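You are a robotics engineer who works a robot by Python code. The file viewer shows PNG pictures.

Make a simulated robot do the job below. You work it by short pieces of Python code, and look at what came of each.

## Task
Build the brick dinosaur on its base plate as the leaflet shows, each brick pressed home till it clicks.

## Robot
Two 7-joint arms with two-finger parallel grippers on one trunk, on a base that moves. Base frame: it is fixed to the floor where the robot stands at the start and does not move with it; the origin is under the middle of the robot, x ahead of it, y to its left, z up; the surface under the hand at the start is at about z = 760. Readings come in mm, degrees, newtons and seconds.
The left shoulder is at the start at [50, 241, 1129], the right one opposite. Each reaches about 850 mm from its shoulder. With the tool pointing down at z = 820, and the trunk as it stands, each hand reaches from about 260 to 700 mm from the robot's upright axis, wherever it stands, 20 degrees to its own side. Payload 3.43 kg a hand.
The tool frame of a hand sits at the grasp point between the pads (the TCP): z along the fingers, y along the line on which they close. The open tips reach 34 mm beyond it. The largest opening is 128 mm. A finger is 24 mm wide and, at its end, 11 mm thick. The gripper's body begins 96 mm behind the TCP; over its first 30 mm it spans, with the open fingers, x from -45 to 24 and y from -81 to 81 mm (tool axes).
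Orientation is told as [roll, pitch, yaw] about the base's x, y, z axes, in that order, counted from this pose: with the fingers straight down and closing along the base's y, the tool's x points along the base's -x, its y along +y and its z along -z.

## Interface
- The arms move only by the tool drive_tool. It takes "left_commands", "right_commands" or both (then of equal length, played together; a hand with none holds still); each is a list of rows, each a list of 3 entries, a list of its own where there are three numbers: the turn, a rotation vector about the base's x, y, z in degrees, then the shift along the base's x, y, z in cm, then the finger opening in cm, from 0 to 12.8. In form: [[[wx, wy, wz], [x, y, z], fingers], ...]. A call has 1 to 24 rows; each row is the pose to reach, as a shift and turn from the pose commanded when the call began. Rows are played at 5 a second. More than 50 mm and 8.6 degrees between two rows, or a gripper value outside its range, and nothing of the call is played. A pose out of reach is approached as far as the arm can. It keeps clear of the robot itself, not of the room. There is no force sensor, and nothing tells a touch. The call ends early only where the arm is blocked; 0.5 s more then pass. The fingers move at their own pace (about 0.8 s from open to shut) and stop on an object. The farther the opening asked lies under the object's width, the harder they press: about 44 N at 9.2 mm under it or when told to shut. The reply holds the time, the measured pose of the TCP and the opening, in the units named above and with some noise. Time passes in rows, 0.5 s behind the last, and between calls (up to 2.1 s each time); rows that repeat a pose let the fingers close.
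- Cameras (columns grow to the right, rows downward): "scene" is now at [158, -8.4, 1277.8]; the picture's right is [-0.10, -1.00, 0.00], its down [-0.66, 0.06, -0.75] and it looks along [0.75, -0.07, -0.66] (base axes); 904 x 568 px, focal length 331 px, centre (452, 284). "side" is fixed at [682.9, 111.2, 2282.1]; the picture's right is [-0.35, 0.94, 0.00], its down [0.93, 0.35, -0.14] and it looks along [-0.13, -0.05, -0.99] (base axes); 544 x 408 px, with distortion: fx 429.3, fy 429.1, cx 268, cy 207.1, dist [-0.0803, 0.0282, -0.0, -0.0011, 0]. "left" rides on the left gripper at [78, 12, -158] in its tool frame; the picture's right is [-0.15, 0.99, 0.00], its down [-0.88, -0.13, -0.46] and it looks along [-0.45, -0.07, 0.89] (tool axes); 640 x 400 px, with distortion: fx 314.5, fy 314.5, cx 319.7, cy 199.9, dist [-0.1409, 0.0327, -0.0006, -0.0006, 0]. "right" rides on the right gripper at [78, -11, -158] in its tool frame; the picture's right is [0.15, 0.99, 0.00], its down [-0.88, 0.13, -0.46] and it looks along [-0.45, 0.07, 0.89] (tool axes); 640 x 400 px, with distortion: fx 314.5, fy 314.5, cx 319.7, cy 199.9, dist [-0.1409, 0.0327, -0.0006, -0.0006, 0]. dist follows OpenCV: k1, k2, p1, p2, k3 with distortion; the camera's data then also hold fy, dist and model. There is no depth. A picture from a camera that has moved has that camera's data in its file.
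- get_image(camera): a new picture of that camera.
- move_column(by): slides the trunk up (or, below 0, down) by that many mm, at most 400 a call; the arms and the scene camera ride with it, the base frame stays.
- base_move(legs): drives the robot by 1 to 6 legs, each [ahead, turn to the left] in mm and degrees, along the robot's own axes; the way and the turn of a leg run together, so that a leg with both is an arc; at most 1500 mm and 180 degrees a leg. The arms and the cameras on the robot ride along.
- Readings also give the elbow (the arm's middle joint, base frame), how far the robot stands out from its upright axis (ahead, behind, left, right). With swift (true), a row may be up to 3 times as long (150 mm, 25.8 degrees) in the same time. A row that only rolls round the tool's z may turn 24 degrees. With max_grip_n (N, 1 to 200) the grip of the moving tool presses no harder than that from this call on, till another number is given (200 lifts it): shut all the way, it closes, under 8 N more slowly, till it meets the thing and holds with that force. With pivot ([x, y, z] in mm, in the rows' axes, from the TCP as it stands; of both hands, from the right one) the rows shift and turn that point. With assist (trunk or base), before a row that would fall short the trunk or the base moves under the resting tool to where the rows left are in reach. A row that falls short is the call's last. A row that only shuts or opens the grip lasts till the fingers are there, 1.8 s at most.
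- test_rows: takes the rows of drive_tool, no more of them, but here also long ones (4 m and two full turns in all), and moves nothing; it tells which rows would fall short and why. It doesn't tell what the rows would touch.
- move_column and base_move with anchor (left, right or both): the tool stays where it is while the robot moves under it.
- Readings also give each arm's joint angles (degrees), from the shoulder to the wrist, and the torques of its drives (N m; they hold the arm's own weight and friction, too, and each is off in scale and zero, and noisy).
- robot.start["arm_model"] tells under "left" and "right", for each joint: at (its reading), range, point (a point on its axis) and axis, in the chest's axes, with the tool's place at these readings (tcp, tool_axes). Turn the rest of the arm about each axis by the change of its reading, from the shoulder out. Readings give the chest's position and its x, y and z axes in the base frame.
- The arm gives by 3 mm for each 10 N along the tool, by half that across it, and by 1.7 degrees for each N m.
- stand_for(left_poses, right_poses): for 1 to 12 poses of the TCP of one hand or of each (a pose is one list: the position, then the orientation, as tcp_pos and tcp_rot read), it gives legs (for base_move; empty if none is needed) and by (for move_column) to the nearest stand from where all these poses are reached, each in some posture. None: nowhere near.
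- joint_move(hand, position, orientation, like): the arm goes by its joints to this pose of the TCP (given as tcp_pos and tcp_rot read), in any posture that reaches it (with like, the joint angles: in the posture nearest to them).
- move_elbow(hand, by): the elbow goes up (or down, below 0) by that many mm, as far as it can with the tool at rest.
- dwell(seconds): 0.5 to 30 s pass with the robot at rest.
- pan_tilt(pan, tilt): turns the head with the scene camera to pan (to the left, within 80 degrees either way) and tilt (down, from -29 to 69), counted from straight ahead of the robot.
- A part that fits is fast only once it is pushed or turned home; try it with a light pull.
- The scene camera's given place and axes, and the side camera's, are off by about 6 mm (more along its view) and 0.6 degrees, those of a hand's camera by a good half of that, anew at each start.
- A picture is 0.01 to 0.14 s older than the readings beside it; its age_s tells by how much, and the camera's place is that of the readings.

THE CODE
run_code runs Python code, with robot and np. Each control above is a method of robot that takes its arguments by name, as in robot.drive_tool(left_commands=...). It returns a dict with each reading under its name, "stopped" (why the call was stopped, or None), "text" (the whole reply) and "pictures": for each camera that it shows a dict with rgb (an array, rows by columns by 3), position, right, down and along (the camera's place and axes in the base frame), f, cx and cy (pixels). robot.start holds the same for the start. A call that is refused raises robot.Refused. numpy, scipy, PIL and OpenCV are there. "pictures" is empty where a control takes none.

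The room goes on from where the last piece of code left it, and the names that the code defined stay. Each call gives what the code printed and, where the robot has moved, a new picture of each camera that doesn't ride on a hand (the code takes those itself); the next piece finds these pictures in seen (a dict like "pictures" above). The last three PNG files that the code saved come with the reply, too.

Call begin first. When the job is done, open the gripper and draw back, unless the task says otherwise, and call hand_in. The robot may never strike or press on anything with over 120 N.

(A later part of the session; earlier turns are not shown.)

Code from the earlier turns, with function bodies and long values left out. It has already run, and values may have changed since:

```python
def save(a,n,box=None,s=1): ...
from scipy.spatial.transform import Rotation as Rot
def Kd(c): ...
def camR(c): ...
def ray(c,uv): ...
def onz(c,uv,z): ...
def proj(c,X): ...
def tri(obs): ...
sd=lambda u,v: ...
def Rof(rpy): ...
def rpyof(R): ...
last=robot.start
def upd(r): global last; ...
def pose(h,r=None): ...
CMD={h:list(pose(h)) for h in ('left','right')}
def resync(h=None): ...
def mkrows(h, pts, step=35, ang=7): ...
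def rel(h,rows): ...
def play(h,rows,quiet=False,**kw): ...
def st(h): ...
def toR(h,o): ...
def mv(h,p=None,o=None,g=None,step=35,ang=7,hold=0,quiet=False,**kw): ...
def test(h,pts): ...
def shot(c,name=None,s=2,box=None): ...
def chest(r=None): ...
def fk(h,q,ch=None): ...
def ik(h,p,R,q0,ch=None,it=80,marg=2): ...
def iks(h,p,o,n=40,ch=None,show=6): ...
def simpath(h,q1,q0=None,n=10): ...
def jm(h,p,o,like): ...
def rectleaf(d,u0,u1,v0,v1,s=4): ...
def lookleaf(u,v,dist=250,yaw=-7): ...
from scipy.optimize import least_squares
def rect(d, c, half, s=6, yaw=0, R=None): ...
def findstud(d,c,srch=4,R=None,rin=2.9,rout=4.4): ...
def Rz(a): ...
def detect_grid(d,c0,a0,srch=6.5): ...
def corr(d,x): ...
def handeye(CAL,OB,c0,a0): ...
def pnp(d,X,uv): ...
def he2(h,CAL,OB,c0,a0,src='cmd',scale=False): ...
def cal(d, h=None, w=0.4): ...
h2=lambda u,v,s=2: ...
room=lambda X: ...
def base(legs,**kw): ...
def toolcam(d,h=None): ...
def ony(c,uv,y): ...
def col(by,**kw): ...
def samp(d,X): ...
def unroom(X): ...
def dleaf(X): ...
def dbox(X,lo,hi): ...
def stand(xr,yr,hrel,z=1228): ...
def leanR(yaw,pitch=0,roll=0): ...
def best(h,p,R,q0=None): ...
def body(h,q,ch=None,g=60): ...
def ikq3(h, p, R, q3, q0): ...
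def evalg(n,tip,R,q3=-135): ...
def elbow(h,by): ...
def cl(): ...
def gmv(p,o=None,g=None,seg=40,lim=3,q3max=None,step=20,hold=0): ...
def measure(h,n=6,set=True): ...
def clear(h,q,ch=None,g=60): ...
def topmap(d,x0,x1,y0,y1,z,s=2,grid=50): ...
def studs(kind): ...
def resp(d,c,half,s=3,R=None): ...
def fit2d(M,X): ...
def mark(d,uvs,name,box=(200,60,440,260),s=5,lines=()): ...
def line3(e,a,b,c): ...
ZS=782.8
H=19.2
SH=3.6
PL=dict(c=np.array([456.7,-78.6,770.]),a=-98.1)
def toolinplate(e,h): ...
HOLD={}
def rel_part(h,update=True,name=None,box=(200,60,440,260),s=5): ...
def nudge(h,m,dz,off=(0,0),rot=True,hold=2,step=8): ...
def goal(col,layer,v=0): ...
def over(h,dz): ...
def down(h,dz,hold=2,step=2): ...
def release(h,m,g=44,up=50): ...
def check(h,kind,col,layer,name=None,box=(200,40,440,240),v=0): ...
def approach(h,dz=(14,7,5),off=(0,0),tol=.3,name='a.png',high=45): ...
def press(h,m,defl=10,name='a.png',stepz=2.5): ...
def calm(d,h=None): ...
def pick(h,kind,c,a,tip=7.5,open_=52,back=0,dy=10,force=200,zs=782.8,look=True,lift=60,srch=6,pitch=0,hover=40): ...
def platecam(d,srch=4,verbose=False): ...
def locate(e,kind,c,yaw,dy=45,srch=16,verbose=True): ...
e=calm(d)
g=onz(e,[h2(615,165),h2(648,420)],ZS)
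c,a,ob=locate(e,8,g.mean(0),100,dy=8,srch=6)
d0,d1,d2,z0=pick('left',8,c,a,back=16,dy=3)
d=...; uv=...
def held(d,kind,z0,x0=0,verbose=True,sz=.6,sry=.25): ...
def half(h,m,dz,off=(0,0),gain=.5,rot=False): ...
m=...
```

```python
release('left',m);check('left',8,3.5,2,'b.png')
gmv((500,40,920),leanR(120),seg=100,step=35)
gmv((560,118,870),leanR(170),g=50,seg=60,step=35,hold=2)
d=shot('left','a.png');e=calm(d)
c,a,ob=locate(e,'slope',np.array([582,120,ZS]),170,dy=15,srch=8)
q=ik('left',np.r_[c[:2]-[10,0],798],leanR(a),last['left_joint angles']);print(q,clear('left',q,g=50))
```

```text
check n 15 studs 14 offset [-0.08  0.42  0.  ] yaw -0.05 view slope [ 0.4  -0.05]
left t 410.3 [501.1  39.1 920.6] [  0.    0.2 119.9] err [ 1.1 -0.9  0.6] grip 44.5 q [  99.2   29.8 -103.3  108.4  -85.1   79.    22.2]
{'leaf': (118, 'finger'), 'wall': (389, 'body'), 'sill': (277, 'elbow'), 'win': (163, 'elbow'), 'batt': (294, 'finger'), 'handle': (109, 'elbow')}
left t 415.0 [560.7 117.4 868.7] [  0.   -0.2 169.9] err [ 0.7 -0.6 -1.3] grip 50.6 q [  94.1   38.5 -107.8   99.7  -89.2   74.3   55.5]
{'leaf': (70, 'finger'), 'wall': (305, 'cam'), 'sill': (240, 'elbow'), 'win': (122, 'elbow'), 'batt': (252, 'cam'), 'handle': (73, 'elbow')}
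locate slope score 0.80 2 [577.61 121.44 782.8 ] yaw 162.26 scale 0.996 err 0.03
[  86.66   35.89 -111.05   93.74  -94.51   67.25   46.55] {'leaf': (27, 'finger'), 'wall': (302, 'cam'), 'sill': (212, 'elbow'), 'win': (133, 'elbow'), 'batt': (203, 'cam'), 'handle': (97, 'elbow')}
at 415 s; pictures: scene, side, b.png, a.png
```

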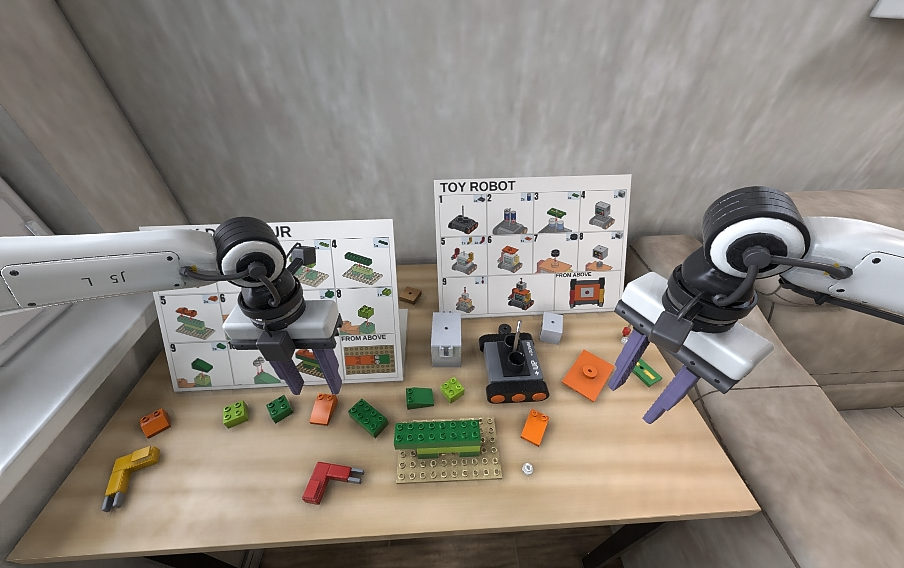

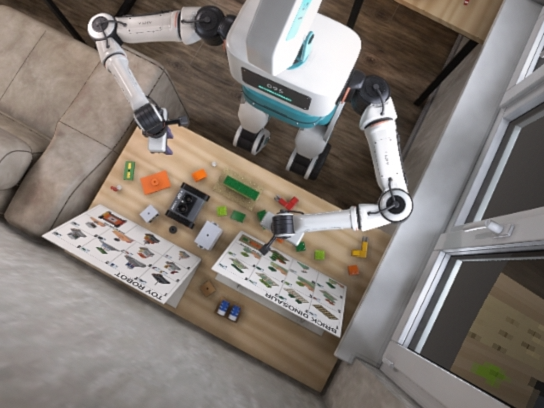

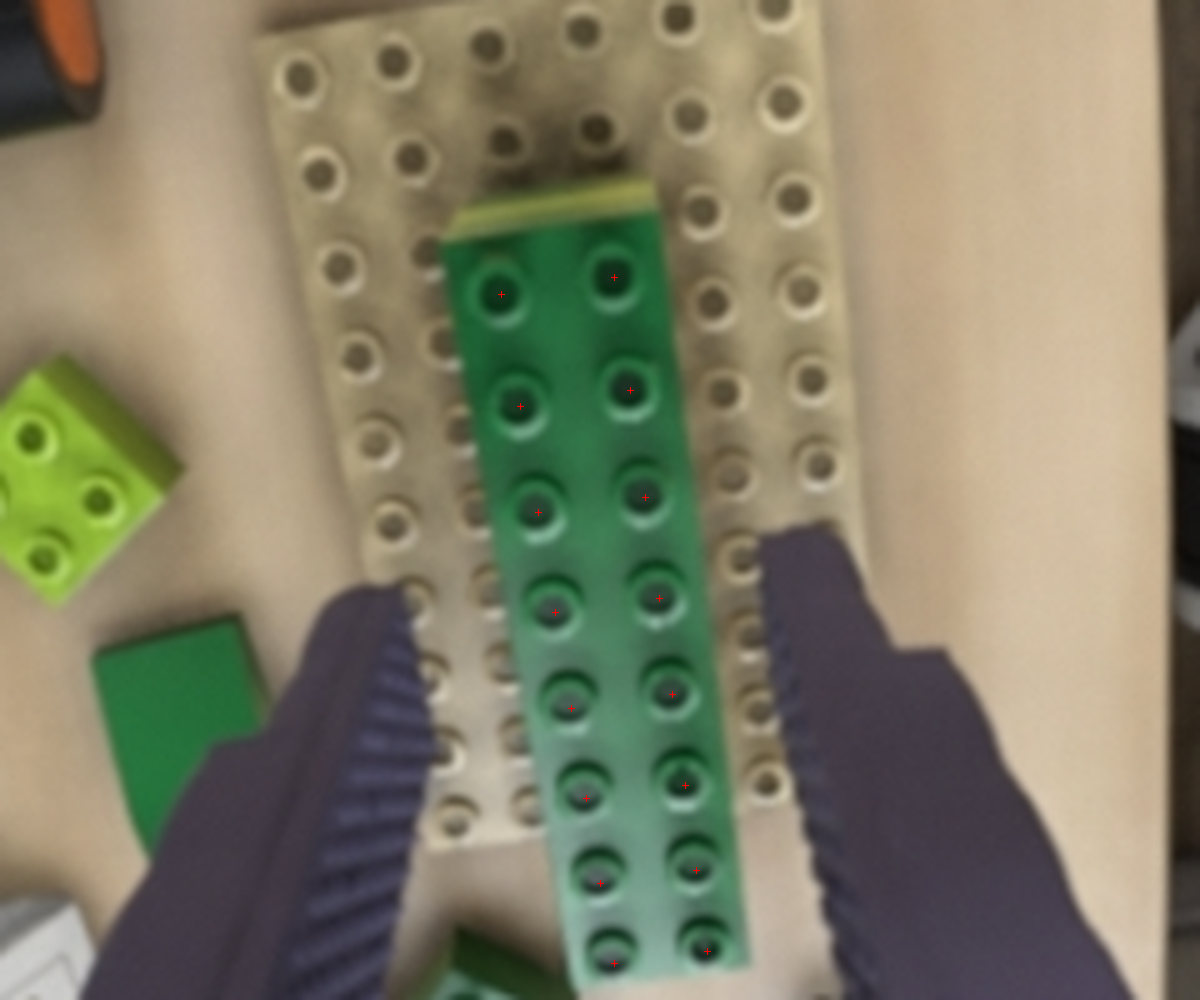

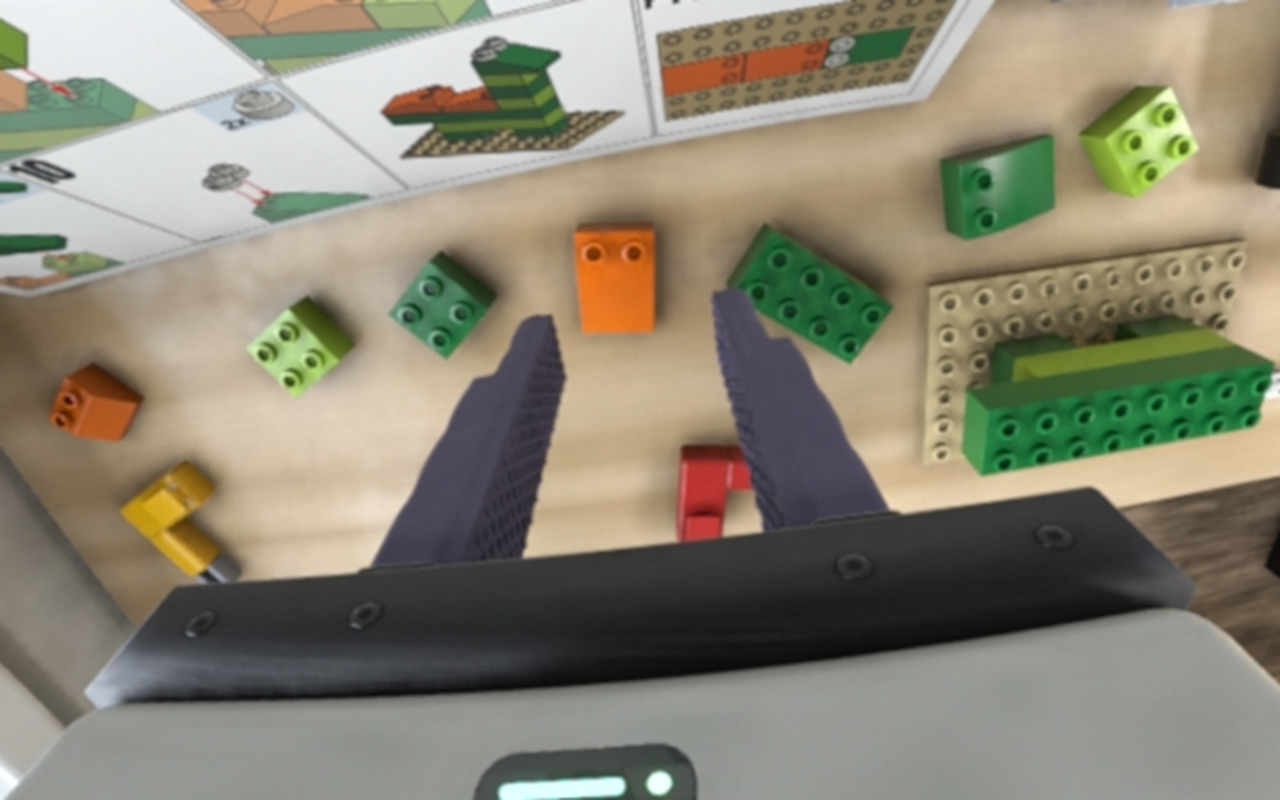

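```python
d0,d1,d2,z0=pick('left','slope',c,a,tip=5,open_=46,back=-11,dy=4);print(z0)
try:
    e=platecam(d1);pt,Rt=toolinplate(e,'left');print('n',e['n'],'z0 by plate',pt[2]-12.8,rpyof(Rt))
except Exception as ex: print(ex)
for d in (d0,d1,d2): x,uv=held(d,'slope',z0,11,sz=10)
def wire(kind):
    # edges in the part's frame (z down, origin at the stud tops), slope: low end toward -x
    w=15.9;t=SH;b=SH+H
    if kind=='slope': prof=[(7.9,b),(7.9,t),(-8,t),(-39.9,b-4),(-39.9,b)]
    else: L=kind*8-.1;prof=[(L,b),(L,t),(-L,t),(-L,b)]
    E=[]
    for i,(x_,z_) in enumerate(prof):
        x2,z2=prof[(i+1)%len(prof)];E.append(((x_,-w,z_),(x_,w,z_)))
        for y_ in(-w,w): E.append(((x_,y_,z_),(x2,y_,z2)))
    return np.array(E)
def overlay(d,kind,x,name,flip=False,box=(250,100,390,240),s=8):
    E=wire(kind)*([-1,1,1] if flip else 1);E=E@Rot.from_rotvec(x[3:],degrees=True).as_matrix().T+x[:3];tc=toolcam(d)
    mark(d,proj(tc,studs(kind)@Rot.from_rotvec(x[3:],degrees=True).as_matrix().T+x[:3]),name,box,s,[(proj(tc,a)[0],proj(tc,b)[0],(0,0,255)) for a,b in E])
x,uv=held(d2,'slope',z0-.5,11,sz=.4);overlay(d2,'slope',x,'a.png')
```

```text
locate slope score 0.81 2 [577.4  120.14 782.8 ] yaw 162.22 scale 1.007 err 0.06
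at [-0.42  0.5  -0.9 ] [ 0.57 -0.49 -0.6 ] [ 1.04 -1.29  0.6 ] [1.98 0.01 0.3 ]
left t 419.8 [566.5 123.9 798.2] [  0.2  -0.1 162.3] err [ 1.25 -0.02 -0.4 ] grip 30.6 q [  86.1   36.5 -110.3   93.9  -94.7   67.7   46.2]
15.600000000000136
n 11 z0 by plate 14.384784222743274 [  0.07  -0.08 -99.08]
held 2 2 [11.78 -0.82 14.47 -0.01 -0.    0.11] rms px 0.01 planar [11.36 -0.9  15.6 ] 0.19
held 2 2 [10.94  0.27 15.6  -0.04 -0.    0.64] rms px 0.07 planar [10.93  0.27 15.6 ] 1.15
held 2 2 [10.65  0.21 16.5  -0.06 -0.    0.85] rms px 0.09 planar [10.98  0.28 15.6 ] 1.46
held 2 2 [11.14  0.31 15.18 -0.07 -0.    0.85] rms px 0.12 planar [11.17  0.32 15.1 ] 1.46
at 421 s; pictures: scene, side, a.png
```

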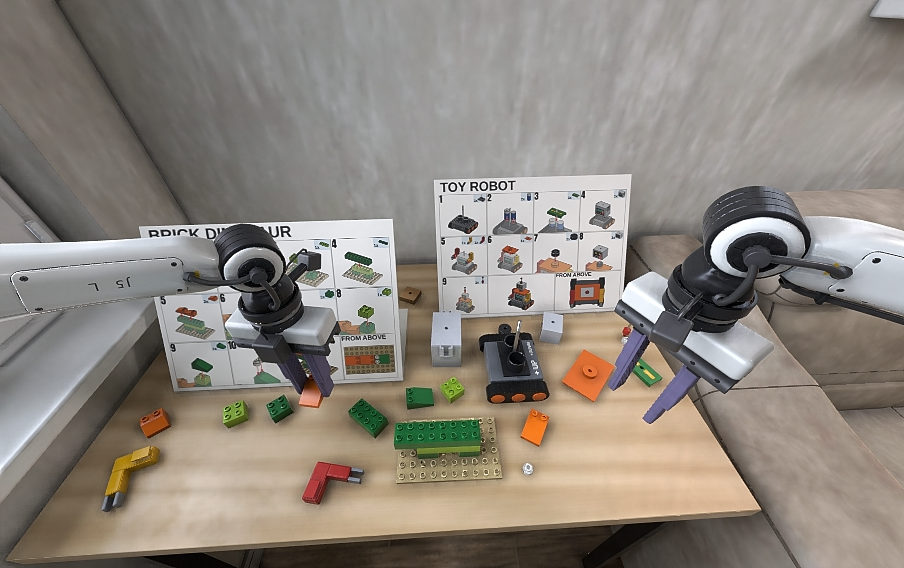

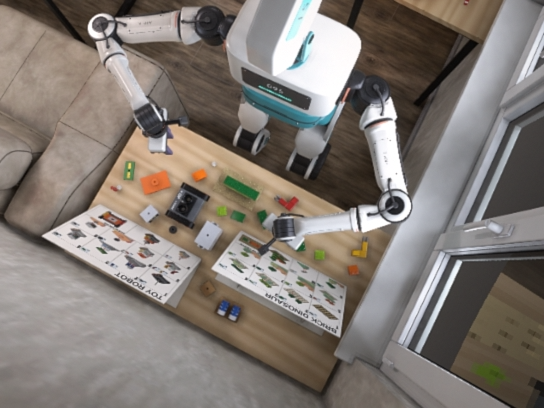

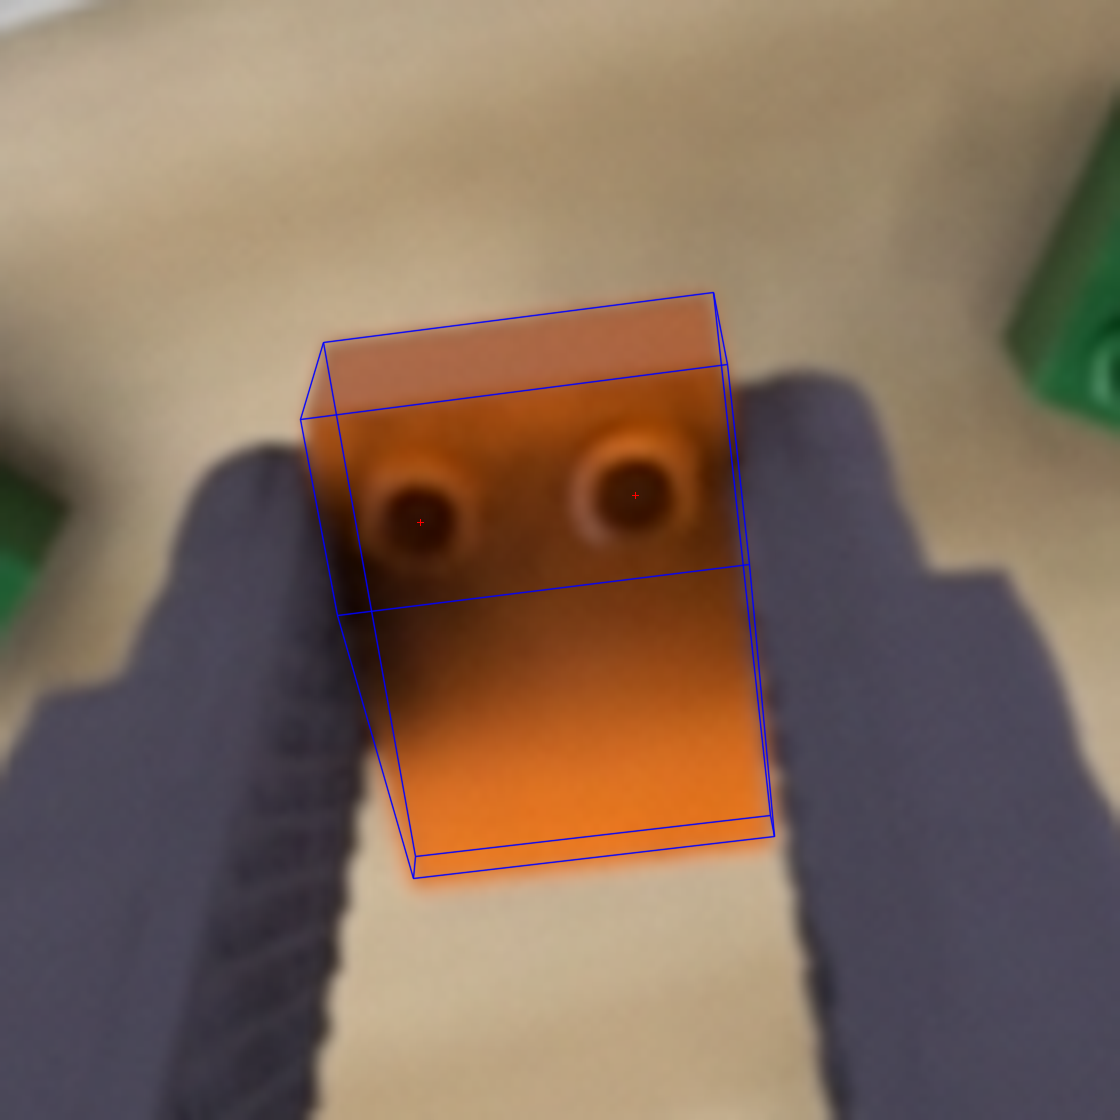

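```python
def approach(h,dz=(14,7,5),off=(0,0),tol=.35,name='a.png',high=45):
    p,R=over(h,high);p=p+Rz(PL['a'])@np.r_[off,0]
    if CMD[h][0][2]<p[2]: mv(h,np.r_[CMD[h][0][:2],p[2]],quiet=True)
    mv(h,np.r_[p[:2],max(p[2],CMD[h][0][2])],R,quiet=True)
    mv(h,p-[0,0,high-dz[0]],R,hold=2,step=20,quiet=True)
    m=rel_part(h,name=name)
    for i,z in enumerate(dz[1:]):
        half(h,m,z,off,gain=1 if i==0 else .7,rot=True);m=rel_part(h,name=name)
    for i in range(4):
        if np.abs(m['err'][:2]-off).max()<tol and np.abs(m['rv']).max()<.6: break
        half(h,m,dz[-1],off,gain=.55,rot=np.abs(m['rv']).max()>.45);m=rel_part(h,name=name)
    return m
HOLD['left']=dict(kind='slope',z0=14.7,x0=11.3,rel=180,goal=goal(5,3),sz=.3)
gmv((530,80,920),leanR(120),seg=60,step=35)
m=approach('left')
if np.abs(m['err'][:2]).max()<.6 and np.abs(m['rv']).max()<.7: m=press('left',m,defl=11)
```

```text
left t 424.5 [530.5  77.7 919.4] [  0.    0.  119.7] err [ 0.5 -2.3 -0.6] grip 30.6 q [  98.2   35.3 -103.6  105.5  -85.9   79.7   13.8]
{'leaf': (111, 'finger'), 'wall': (364, 'body'), 'sill': (264, 'elbow'), 'win': (136, 'elbow'), 'batt': (286, 'body'), 'handle': (83, 'elbow')}
n 20 rms 0.11 | bottom err [ 0.   -0.5  13.64] rot [-0.07 -0.3  -0.4 ] | hand [11.02  0.32 14.64 -0.   -0.    0.24] | tcp z 875.02 cmd 875.50 meas 875.9 | plate [456.49 -77.  ] -98.54
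n 18 rms 0.09 | bottom err [-0.13  0.69  7.46] rot [-0.04  0.24  0.04] | hand [11.    0.3  14.64 -0.01 -0.    0.34] | tcp z 868.94 cmd 868.92 meas 871.3 | plate [455.83 -77.  ] -98.68
n 18 rms 0.11 | bottom err [-0.21  0.15  3.63] rot [-0.03  0.39  0.27] | hand [11.02  0.3  14.64 -0.01 -0.    0.26] | tcp z 865.15 cmd 866.43 meas 865.6 | plate [455.89 -77.19] -98.87
n 19 rms 0.11 | bottom err [-0.29  0.15  3.  ] rot [-0.04  0.35  0.5 ] | hand [11.02  0.31 14.65 -0.01 -0.    0.22] | tcp z 864.52 cmd 863.93 meas 865.1 | plate [455.89 -77.27] -99.05
n 19 rms 0.11 | bottom err [-0.27  0.16  2.76] rot [-0.01  0.4   0.57] | hand [11.03  0.3  14.65 -0.   -0.    0.17] | tcp z 864.29 cmd 861.43 meas 865.3 | plate [455.9  -77.25] -99.07
n 20 rms 0.12 | bottom err [-0.43  0.26  2.27] rot [-0.04  0.21  0.55] | hand [11.03  0.29 14.65 -0.   -0.    0.19] | tcp z 863.76 cmd 858.93 meas 865.0 | plate [455.78 -77.41] -99.07
n 17 rms 0.11 | bottom err [-0.37  0.27 -0.16] rot [-0.06  0.44  0.48] | hand [11.01  0.31 14.65 -0.01 -0.    0.24] | tcp z 861.37 cmd 856.43 meas 861.7 | plate [455.76 -77.32] -99.06
n 16 rms 0.09 | bottom err [-0.32  0.21 -0.25] rot [-0.    0.25  0.49] | hand [11.03  0.31 14.65 -0.   -0.    0.21] | tcp z 861.24 cmd 853.93 meas 861.4 | plate [455.82 -77.31] -99.04
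n 18 rms 0.11 | bottom err [-0.21  0.22 -0.3 ] rot [-0.08  0.34  0.5 ] | hand [11.02  0.31 14.65 -0.01 -0.    0.22] | tcp z 861.22 cmd 851.43 meas 861.4 | plate [455.84 -77.18] -99.06
deflection 11.1 [ 5.59 -0.17  0.57 -1.52 -0.33 -0.53 -0.01]
at 434 s; pictures: scene, side, a.png
```

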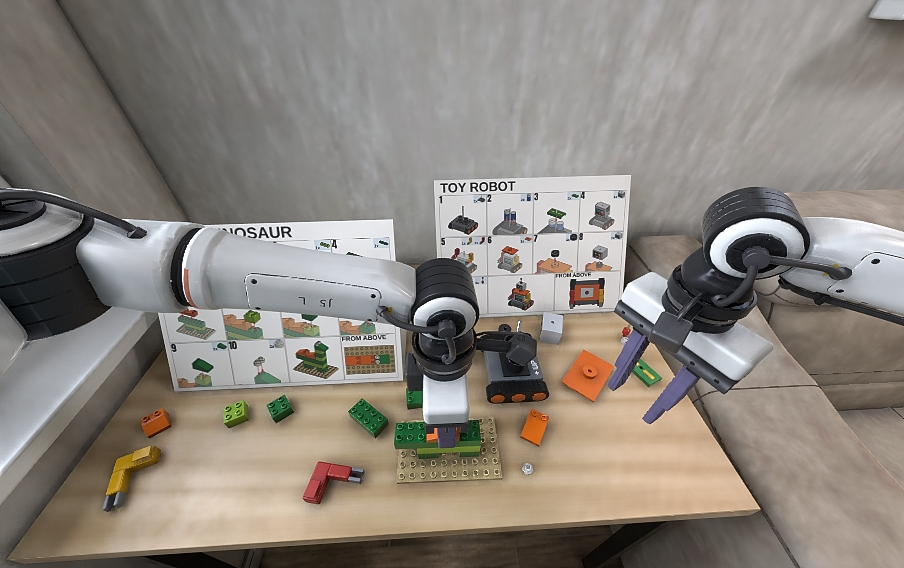

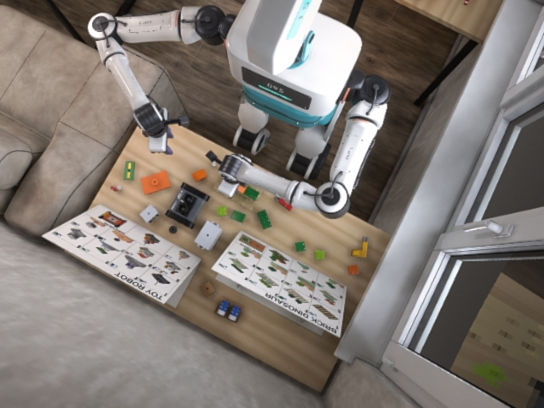

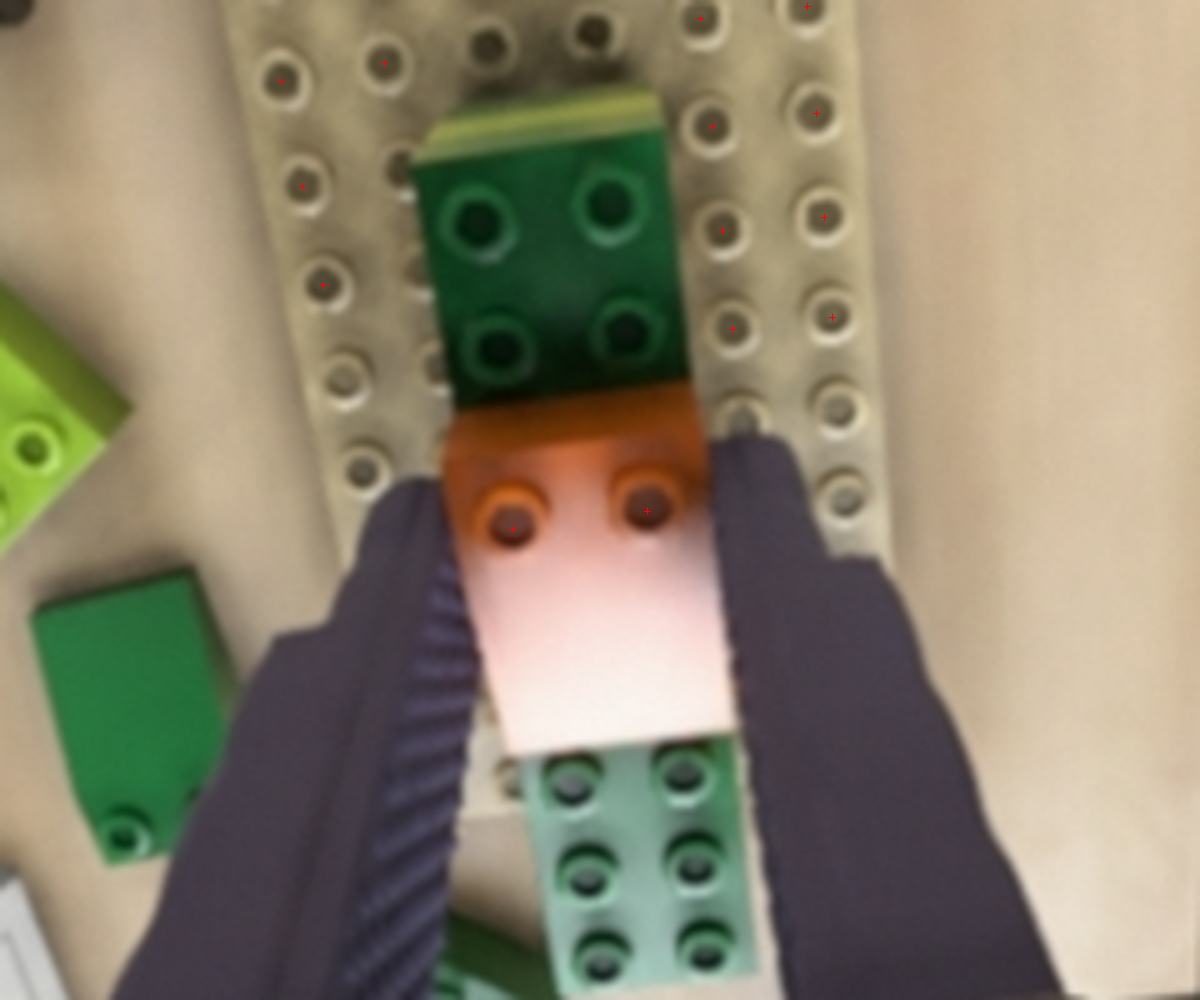

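```python
release('left',m);check('left','slope',5,3,'b.png')
gmv((540,200,930),leanR(80),seg=100,step=35)
mv('right',(465,-230,900),(0,0,-40),g=48,quiet=True)
mv('right',(465,-230,850),(0,0,-40),hold=2);d=shot('right')
c,a,ob=locate(calm(d),'slope',np.array([473,-236,ZS]),-40,dy=10,srch=6)
d0,d1,d2,z0=pick('right','slope',c,a,tip=5,open_=48,back=10,dy=4);print(z0)
try:
    e=platecam(d1);pt,Rt=toolinplate(e,'right');print('n',e['n'],'z0 by plate',pt[2]-12.8,rpyof(Rt))
except Exception as ex: print(ex)
for d in (d0,d1,d2): x,uv=held(d,'slope',z0,-10,sz=10)
x,uv=held(d2,'slope',z0-.6,-10,sz=.4);overlay(d2,'slope',x,'a.png',flip=True)
```

```text
check n 16 studs 2 offset [-0.08  0.35  0.  ] yaw -0.14 view slope [ 0.29 -0.05]
left t 441.6 [539.8 197.  928.8] [ 0.   0.1 80.3] err [-0.2 -3.  -1.2] grip 44.6 q [ 100.    54.5 -105.   109.3  -86.6   81.5  -40.9]
{'leaf': (102, 'finger'), 'wall': (369, 'body'), 'sill': (242, 'finger'), 'win': (62, 'elbow'), 'batt': (281, 'finger'), 'handle': (13, 'elbow')}
right t 443.9 [ 465.6 -229.6  847.5] [ -0.1   0.1 -39.9] err [ 0.6  0.4 -2.5] grip 48.1 q [  68.7   45.2  -82.7  113.6 -106.7   88.7  -77.6]
locate slope score 0.85 2 [ 474.38 -235.75  782.8 ] yaw -39.83 scale 1.004 err 0.02
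locate slope score 0.86 2 [ 473.66 -236.56  782.8 ] yaw -39.12 scale 0.989 err 0.07
at [ 1.   -0.45 -0.6 ] [-0.4  -0.55 -2.7 ] [-0.8  -0.01 -2.3 ] [-1.4   0.67 -1.1 ]
right t 448.9 [ 466.8 -230.7  798.3] [  0.    0.2 -39.2] err [-0.31 -0.01 -2.2 ] grip 30.8 q [  64.2   44.1  -85.6  109.7 -112.    83.5  -79.8]
15.800000000000068
n 11 z0 by plate 15.458912291069009 [-0.18  0.17 59.27]
held 2 2 [-9.5   0.34 16.97 -0.04 -0.    0.42] rms px 0.05 planar [-8.91  0.26 15.8 ] 0.77
held 2 2 [-10.36   0.44  18.45  -0.03  -0.     0.35] rms px 0.04 planar [-9.02  0.25 15.8 ] 0.66
held 2 2 [-10.39   0.44  18.5   -0.04  -0.     0.44] rms px 0.05 planar [-9.02  0.26 15.8 ] 0.84
held 2 2 [-8.8   0.23 15.37 -0.02 -0.    0.47] rms px 0.17 planar [-8.72  0.22 15.2 ] 0.85
at 450 s; pictures: scene, side, b.png, a.png
```

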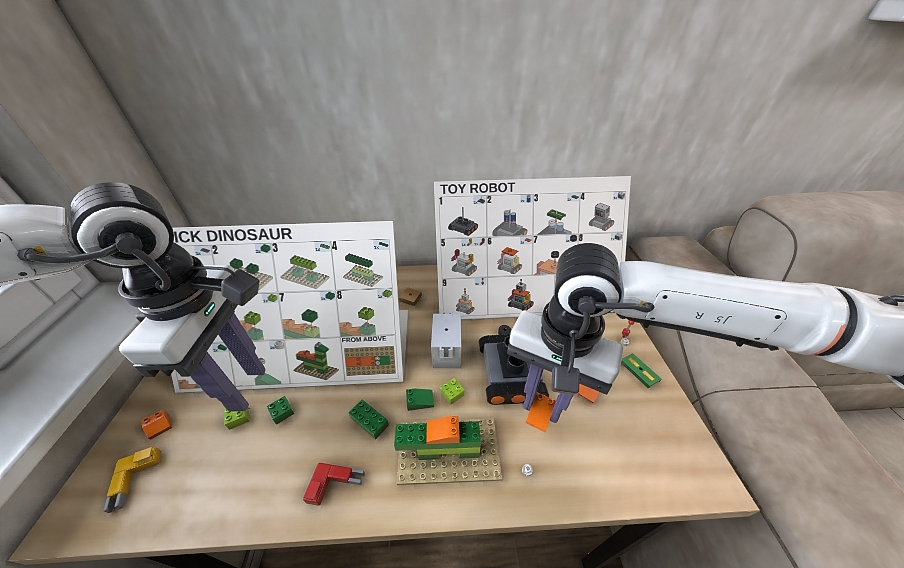

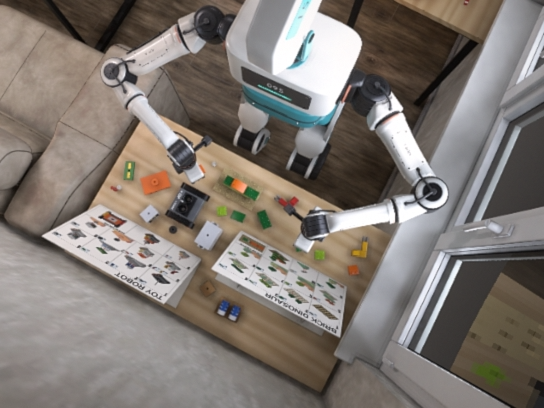

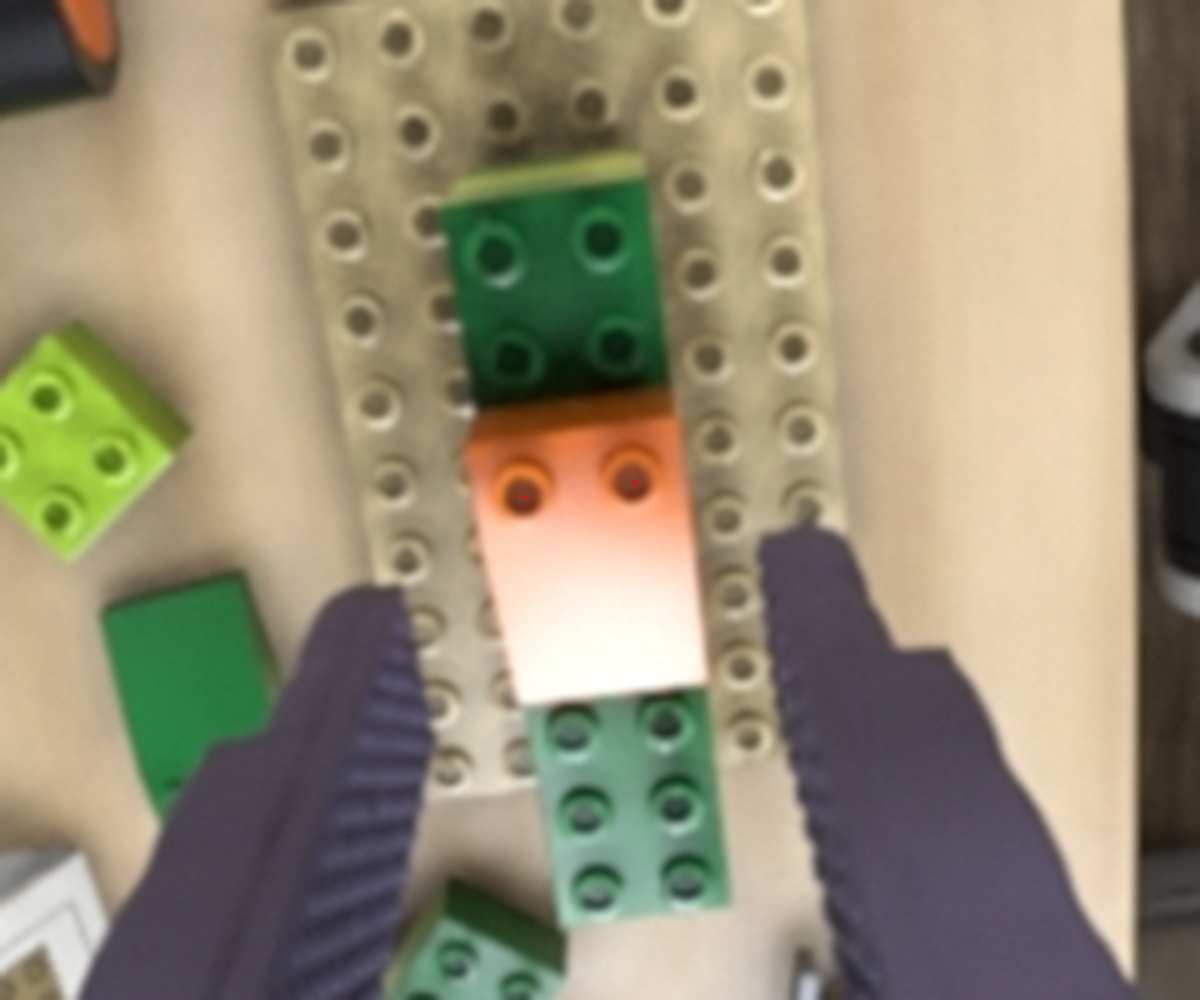

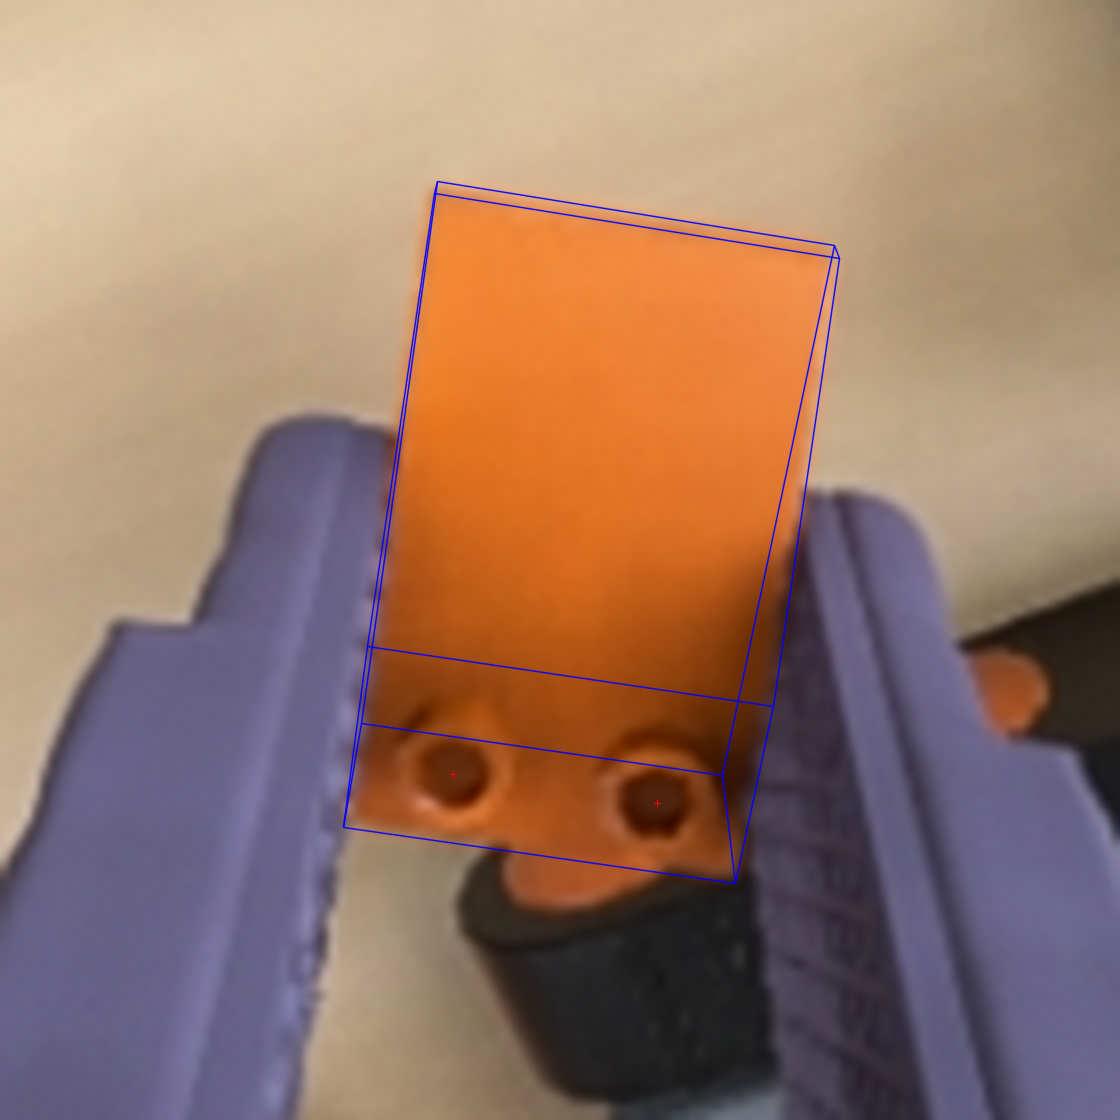

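```python
HOLD['right']=dict(kind='slope',z0=15.4,x0=-8.85,rel=0,goal=goal(2,3),sz=.3,fixed=np.array([-8.85,.23,15.4,0,0,-.1]))
m=approach('right',dz=(16,9,6.5),off=(-.6,0))
overlay(m['d'],'slope',HOLD['right']['fixed'],'b.png',flip=True);held(m['d'],'slope',15.4,-9,sz=.2)
```

```text
n 12 rms 0.18 | bottom err [-0.27 -2.57 13.02] rot [ 0.19 -0.08 -0.17] | hand [-8.85  0.23 15.4   0.    0.   -0.1 ] | tcp z 875.20 cmd 878.20 meas 876.1 | plate [458.91 -77.32] -98.59
n 12 rms 0.11 | bottom err [-0.06  0.11  9.56] rot [-0.42 -0.1  -0.17] | hand [-8.85  0.23 15.4   0.    0.   -0.1 ] | tcp z 871.75 cmd 874.20 meas 872.5 | plate [458.97 -76.78] -98.42
n 11 rms 0.12 | bottom err [-1.06 -0.11  6.23] rot [ 0.17 -0.12 -0.19] | hand [-8.85  0.23 15.4   0.    0.   -0.1 ] | tcp z 868.41 cmd 871.15 meas 868.5 | plate [459.15 -77.44] -98.28
n 10 rms 0.12 | bottom err [-0.96  1.04  7.12] rot [ 0.16 -0.18 -0.22] | hand [-8.85  0.23 15.4   0.    0.   -0.1 ] | tcp z 869.30 cmd 871.41 meas 869.2 | plate [458.06 -77.45] -98.25
n 11 rms 0.10 | bottom err [-0.93  1.    5.99] rot [ 0.19 -0.14 -0.23] | hand [-8.85  0.23 15.4   0.    0.   -0.1 ] | tcp z 868.16 cmd 870.79 meas 869.8 | plate [457.52 -77.54] -98.24
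n 11 rms 0.11 | bottom err [-0.96 -0.07  5.98] rot [ 0.23 -0.18 -0.2 ] | hand [-8.85  0.23 15.4   0.    0.   -0.1 ] | tcp z 868.15 cmd 871.30 meas 869.1 | plate [457.98 -77.82] -98.27
n 12 rms 0.15 | bottom err [-0.89 -0.16  7.13] rot [ 0.25 -0.07 -0.19] | hand [-8.85  0.23 15.4   0.    0.   -0.1 ] | tcp z 869.32 cmd 871.82 meas 868.9 | plate [458.09 -77.96] -98.28
held 2 2 [-8.63  0.18 15.4   0.01 -0.   -0.15] rms px 0.02 planar [-8.63  0.18 15.4 ] -0.31
at 458 s; pictures: scene, side, a.png, b.png
```

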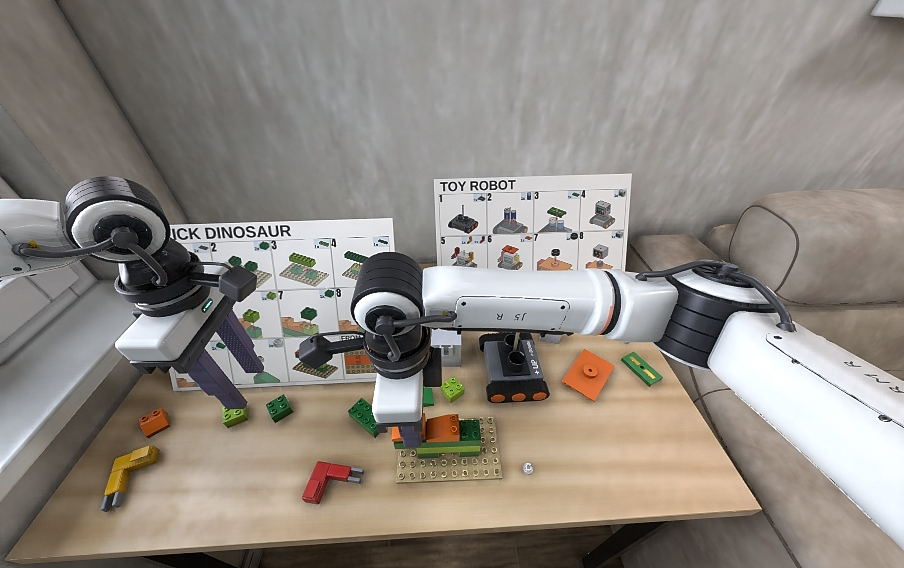

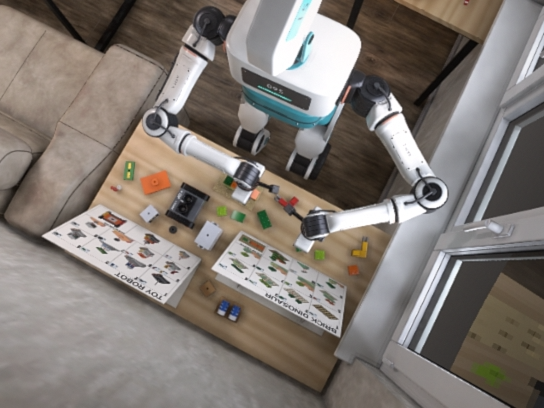

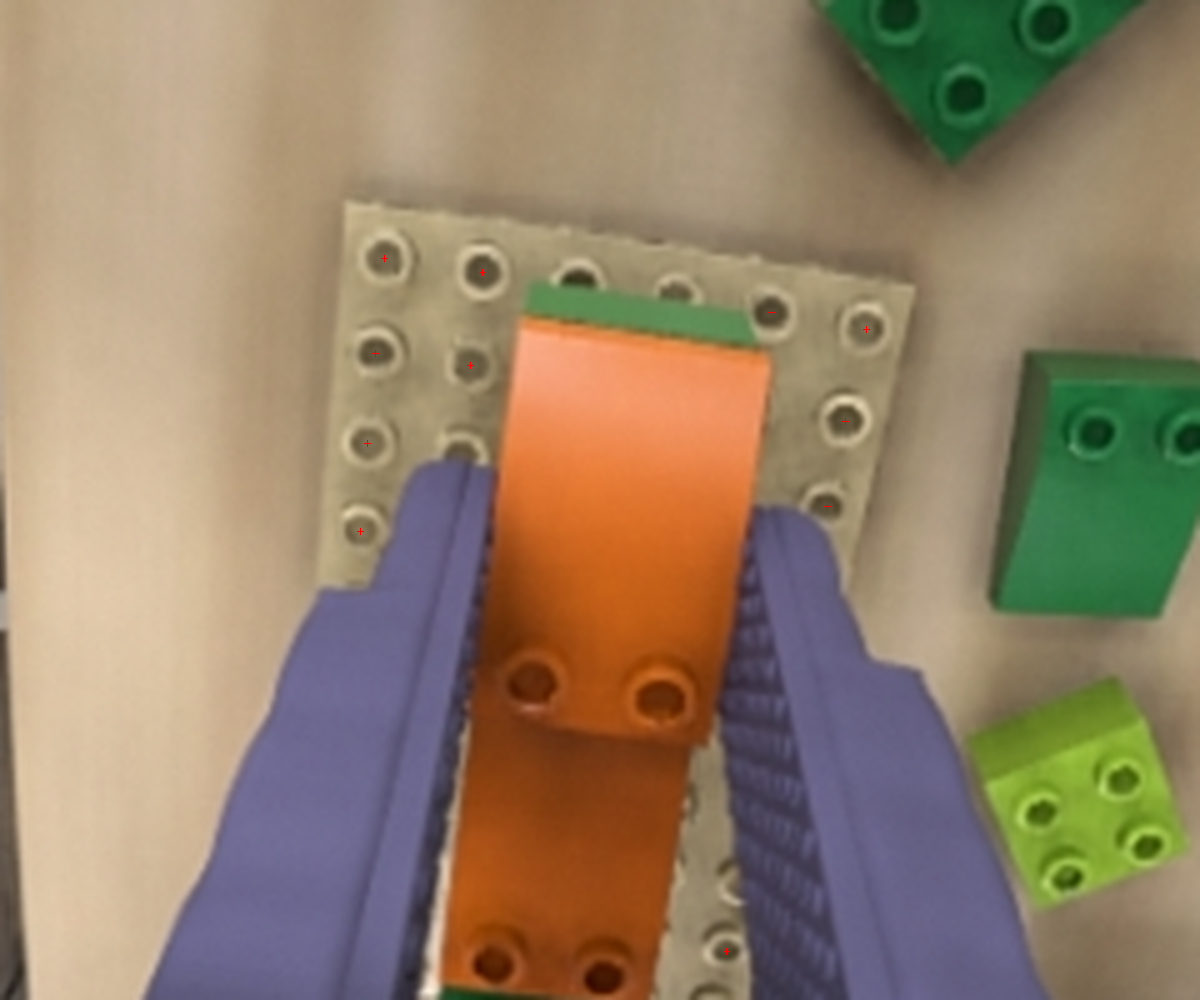

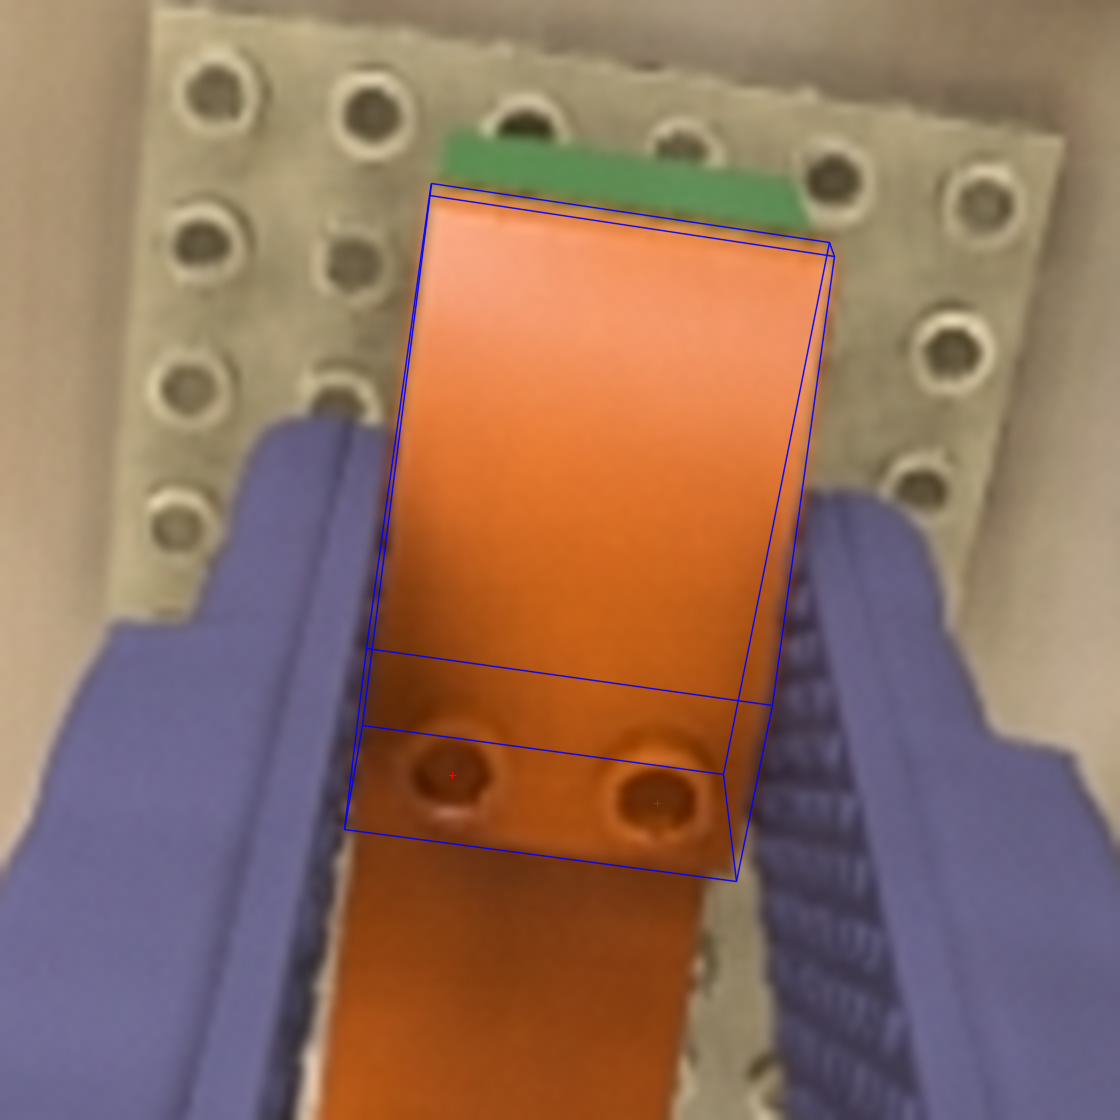

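```python
half('right',m,4.5,(-.4,0),gain=1);m=rel_part('right')
for i in range(3):
    if abs(m['err'][0]+.2)<.45 and abs(m['err'][1])<.5: break
    half('right',m,4.3,(-.2,0),gain=.6);m=rel_part('right')
if np.abs(m['err'][:2]).max()<.7: m=press('right',m,defl=10)
```

```text
n 10 rms 0.12 | bottom err [-0.19  0.08  4.96] rot [ 0.08 -0.17 -0.19] | hand [-8.85  0.23 15.4   0.    0.   -0.1 ] | tcp z 867.14 cmd 869.19 meas 866.7 | plate [458.03 -77.75] -98.28
n 12 rms 0.15 | bottom err [0.4  0.01 3.2 ] rot [0.33 0.09 0.01] | hand [-8.85  0.23 15.4   0.    0.   -0.1 ] | tcp z 865.41 cmd 866.69 meas 866.3 | plate [458.06 -77.14] -98.48
n 12 rms 0.14 | bottom err [0.3  0.19 2.88] rot [ 0.22  0.1  -0.01] | hand [-8.85  0.23 15.4   0.    0.   -0.1 ] | tcp z 865.10 cmd 864.19 meas 866.0 | plate [457.87 -77.21] -98.46
n 10 rms 0.11 | bottom err [0.12 0.42 2.62] rot [0.07 0.02 0.02] | hand [-8.85  0.23 15.4   0.    0.   -0.1 ] | tcp z 864.82 cmd 861.69 meas 865.4 | plate [457.59 -77.36] -98.49
n 11 rms 0.12 | bottom err [0.2  0.24 0.42] rot [0.27 0.04 0.04] | hand [-8.85  0.23 15.4   0.    0.   -0.1 ] | tcp z 862.62 cmd 859.19 meas 861.4 | plate [457.78 -77.3 ] -98.51
n 11 rms 0.12 | bottom err [ 0.17  0.13 -0.15] rot [ 0.48 -0.01 -0.03] | hand [-8.85  0.23 15.4   0.    0.   -0.1 ] | tcp z 862.05 cmd 856.69 meas 860.9 | plate [457.95 -77.36] -98.44
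n 11 rms 0.12 | bottom err [0.07 0.14 0.06] rot [ 0.16 -0.04 -0.02] | hand [-8.85  0.23 15.4   0.    0.   -0.1 ] | tcp z 862.25 cmd 854.19 meas 862.9 | plate [457.89 -77.46] -98.45
deflection 10.1 [ 3.93 -1.54 -0.19 -0.78 -0.27 -0.79 -0.04]
at 464 s; pictures: scene, side, a.png
```

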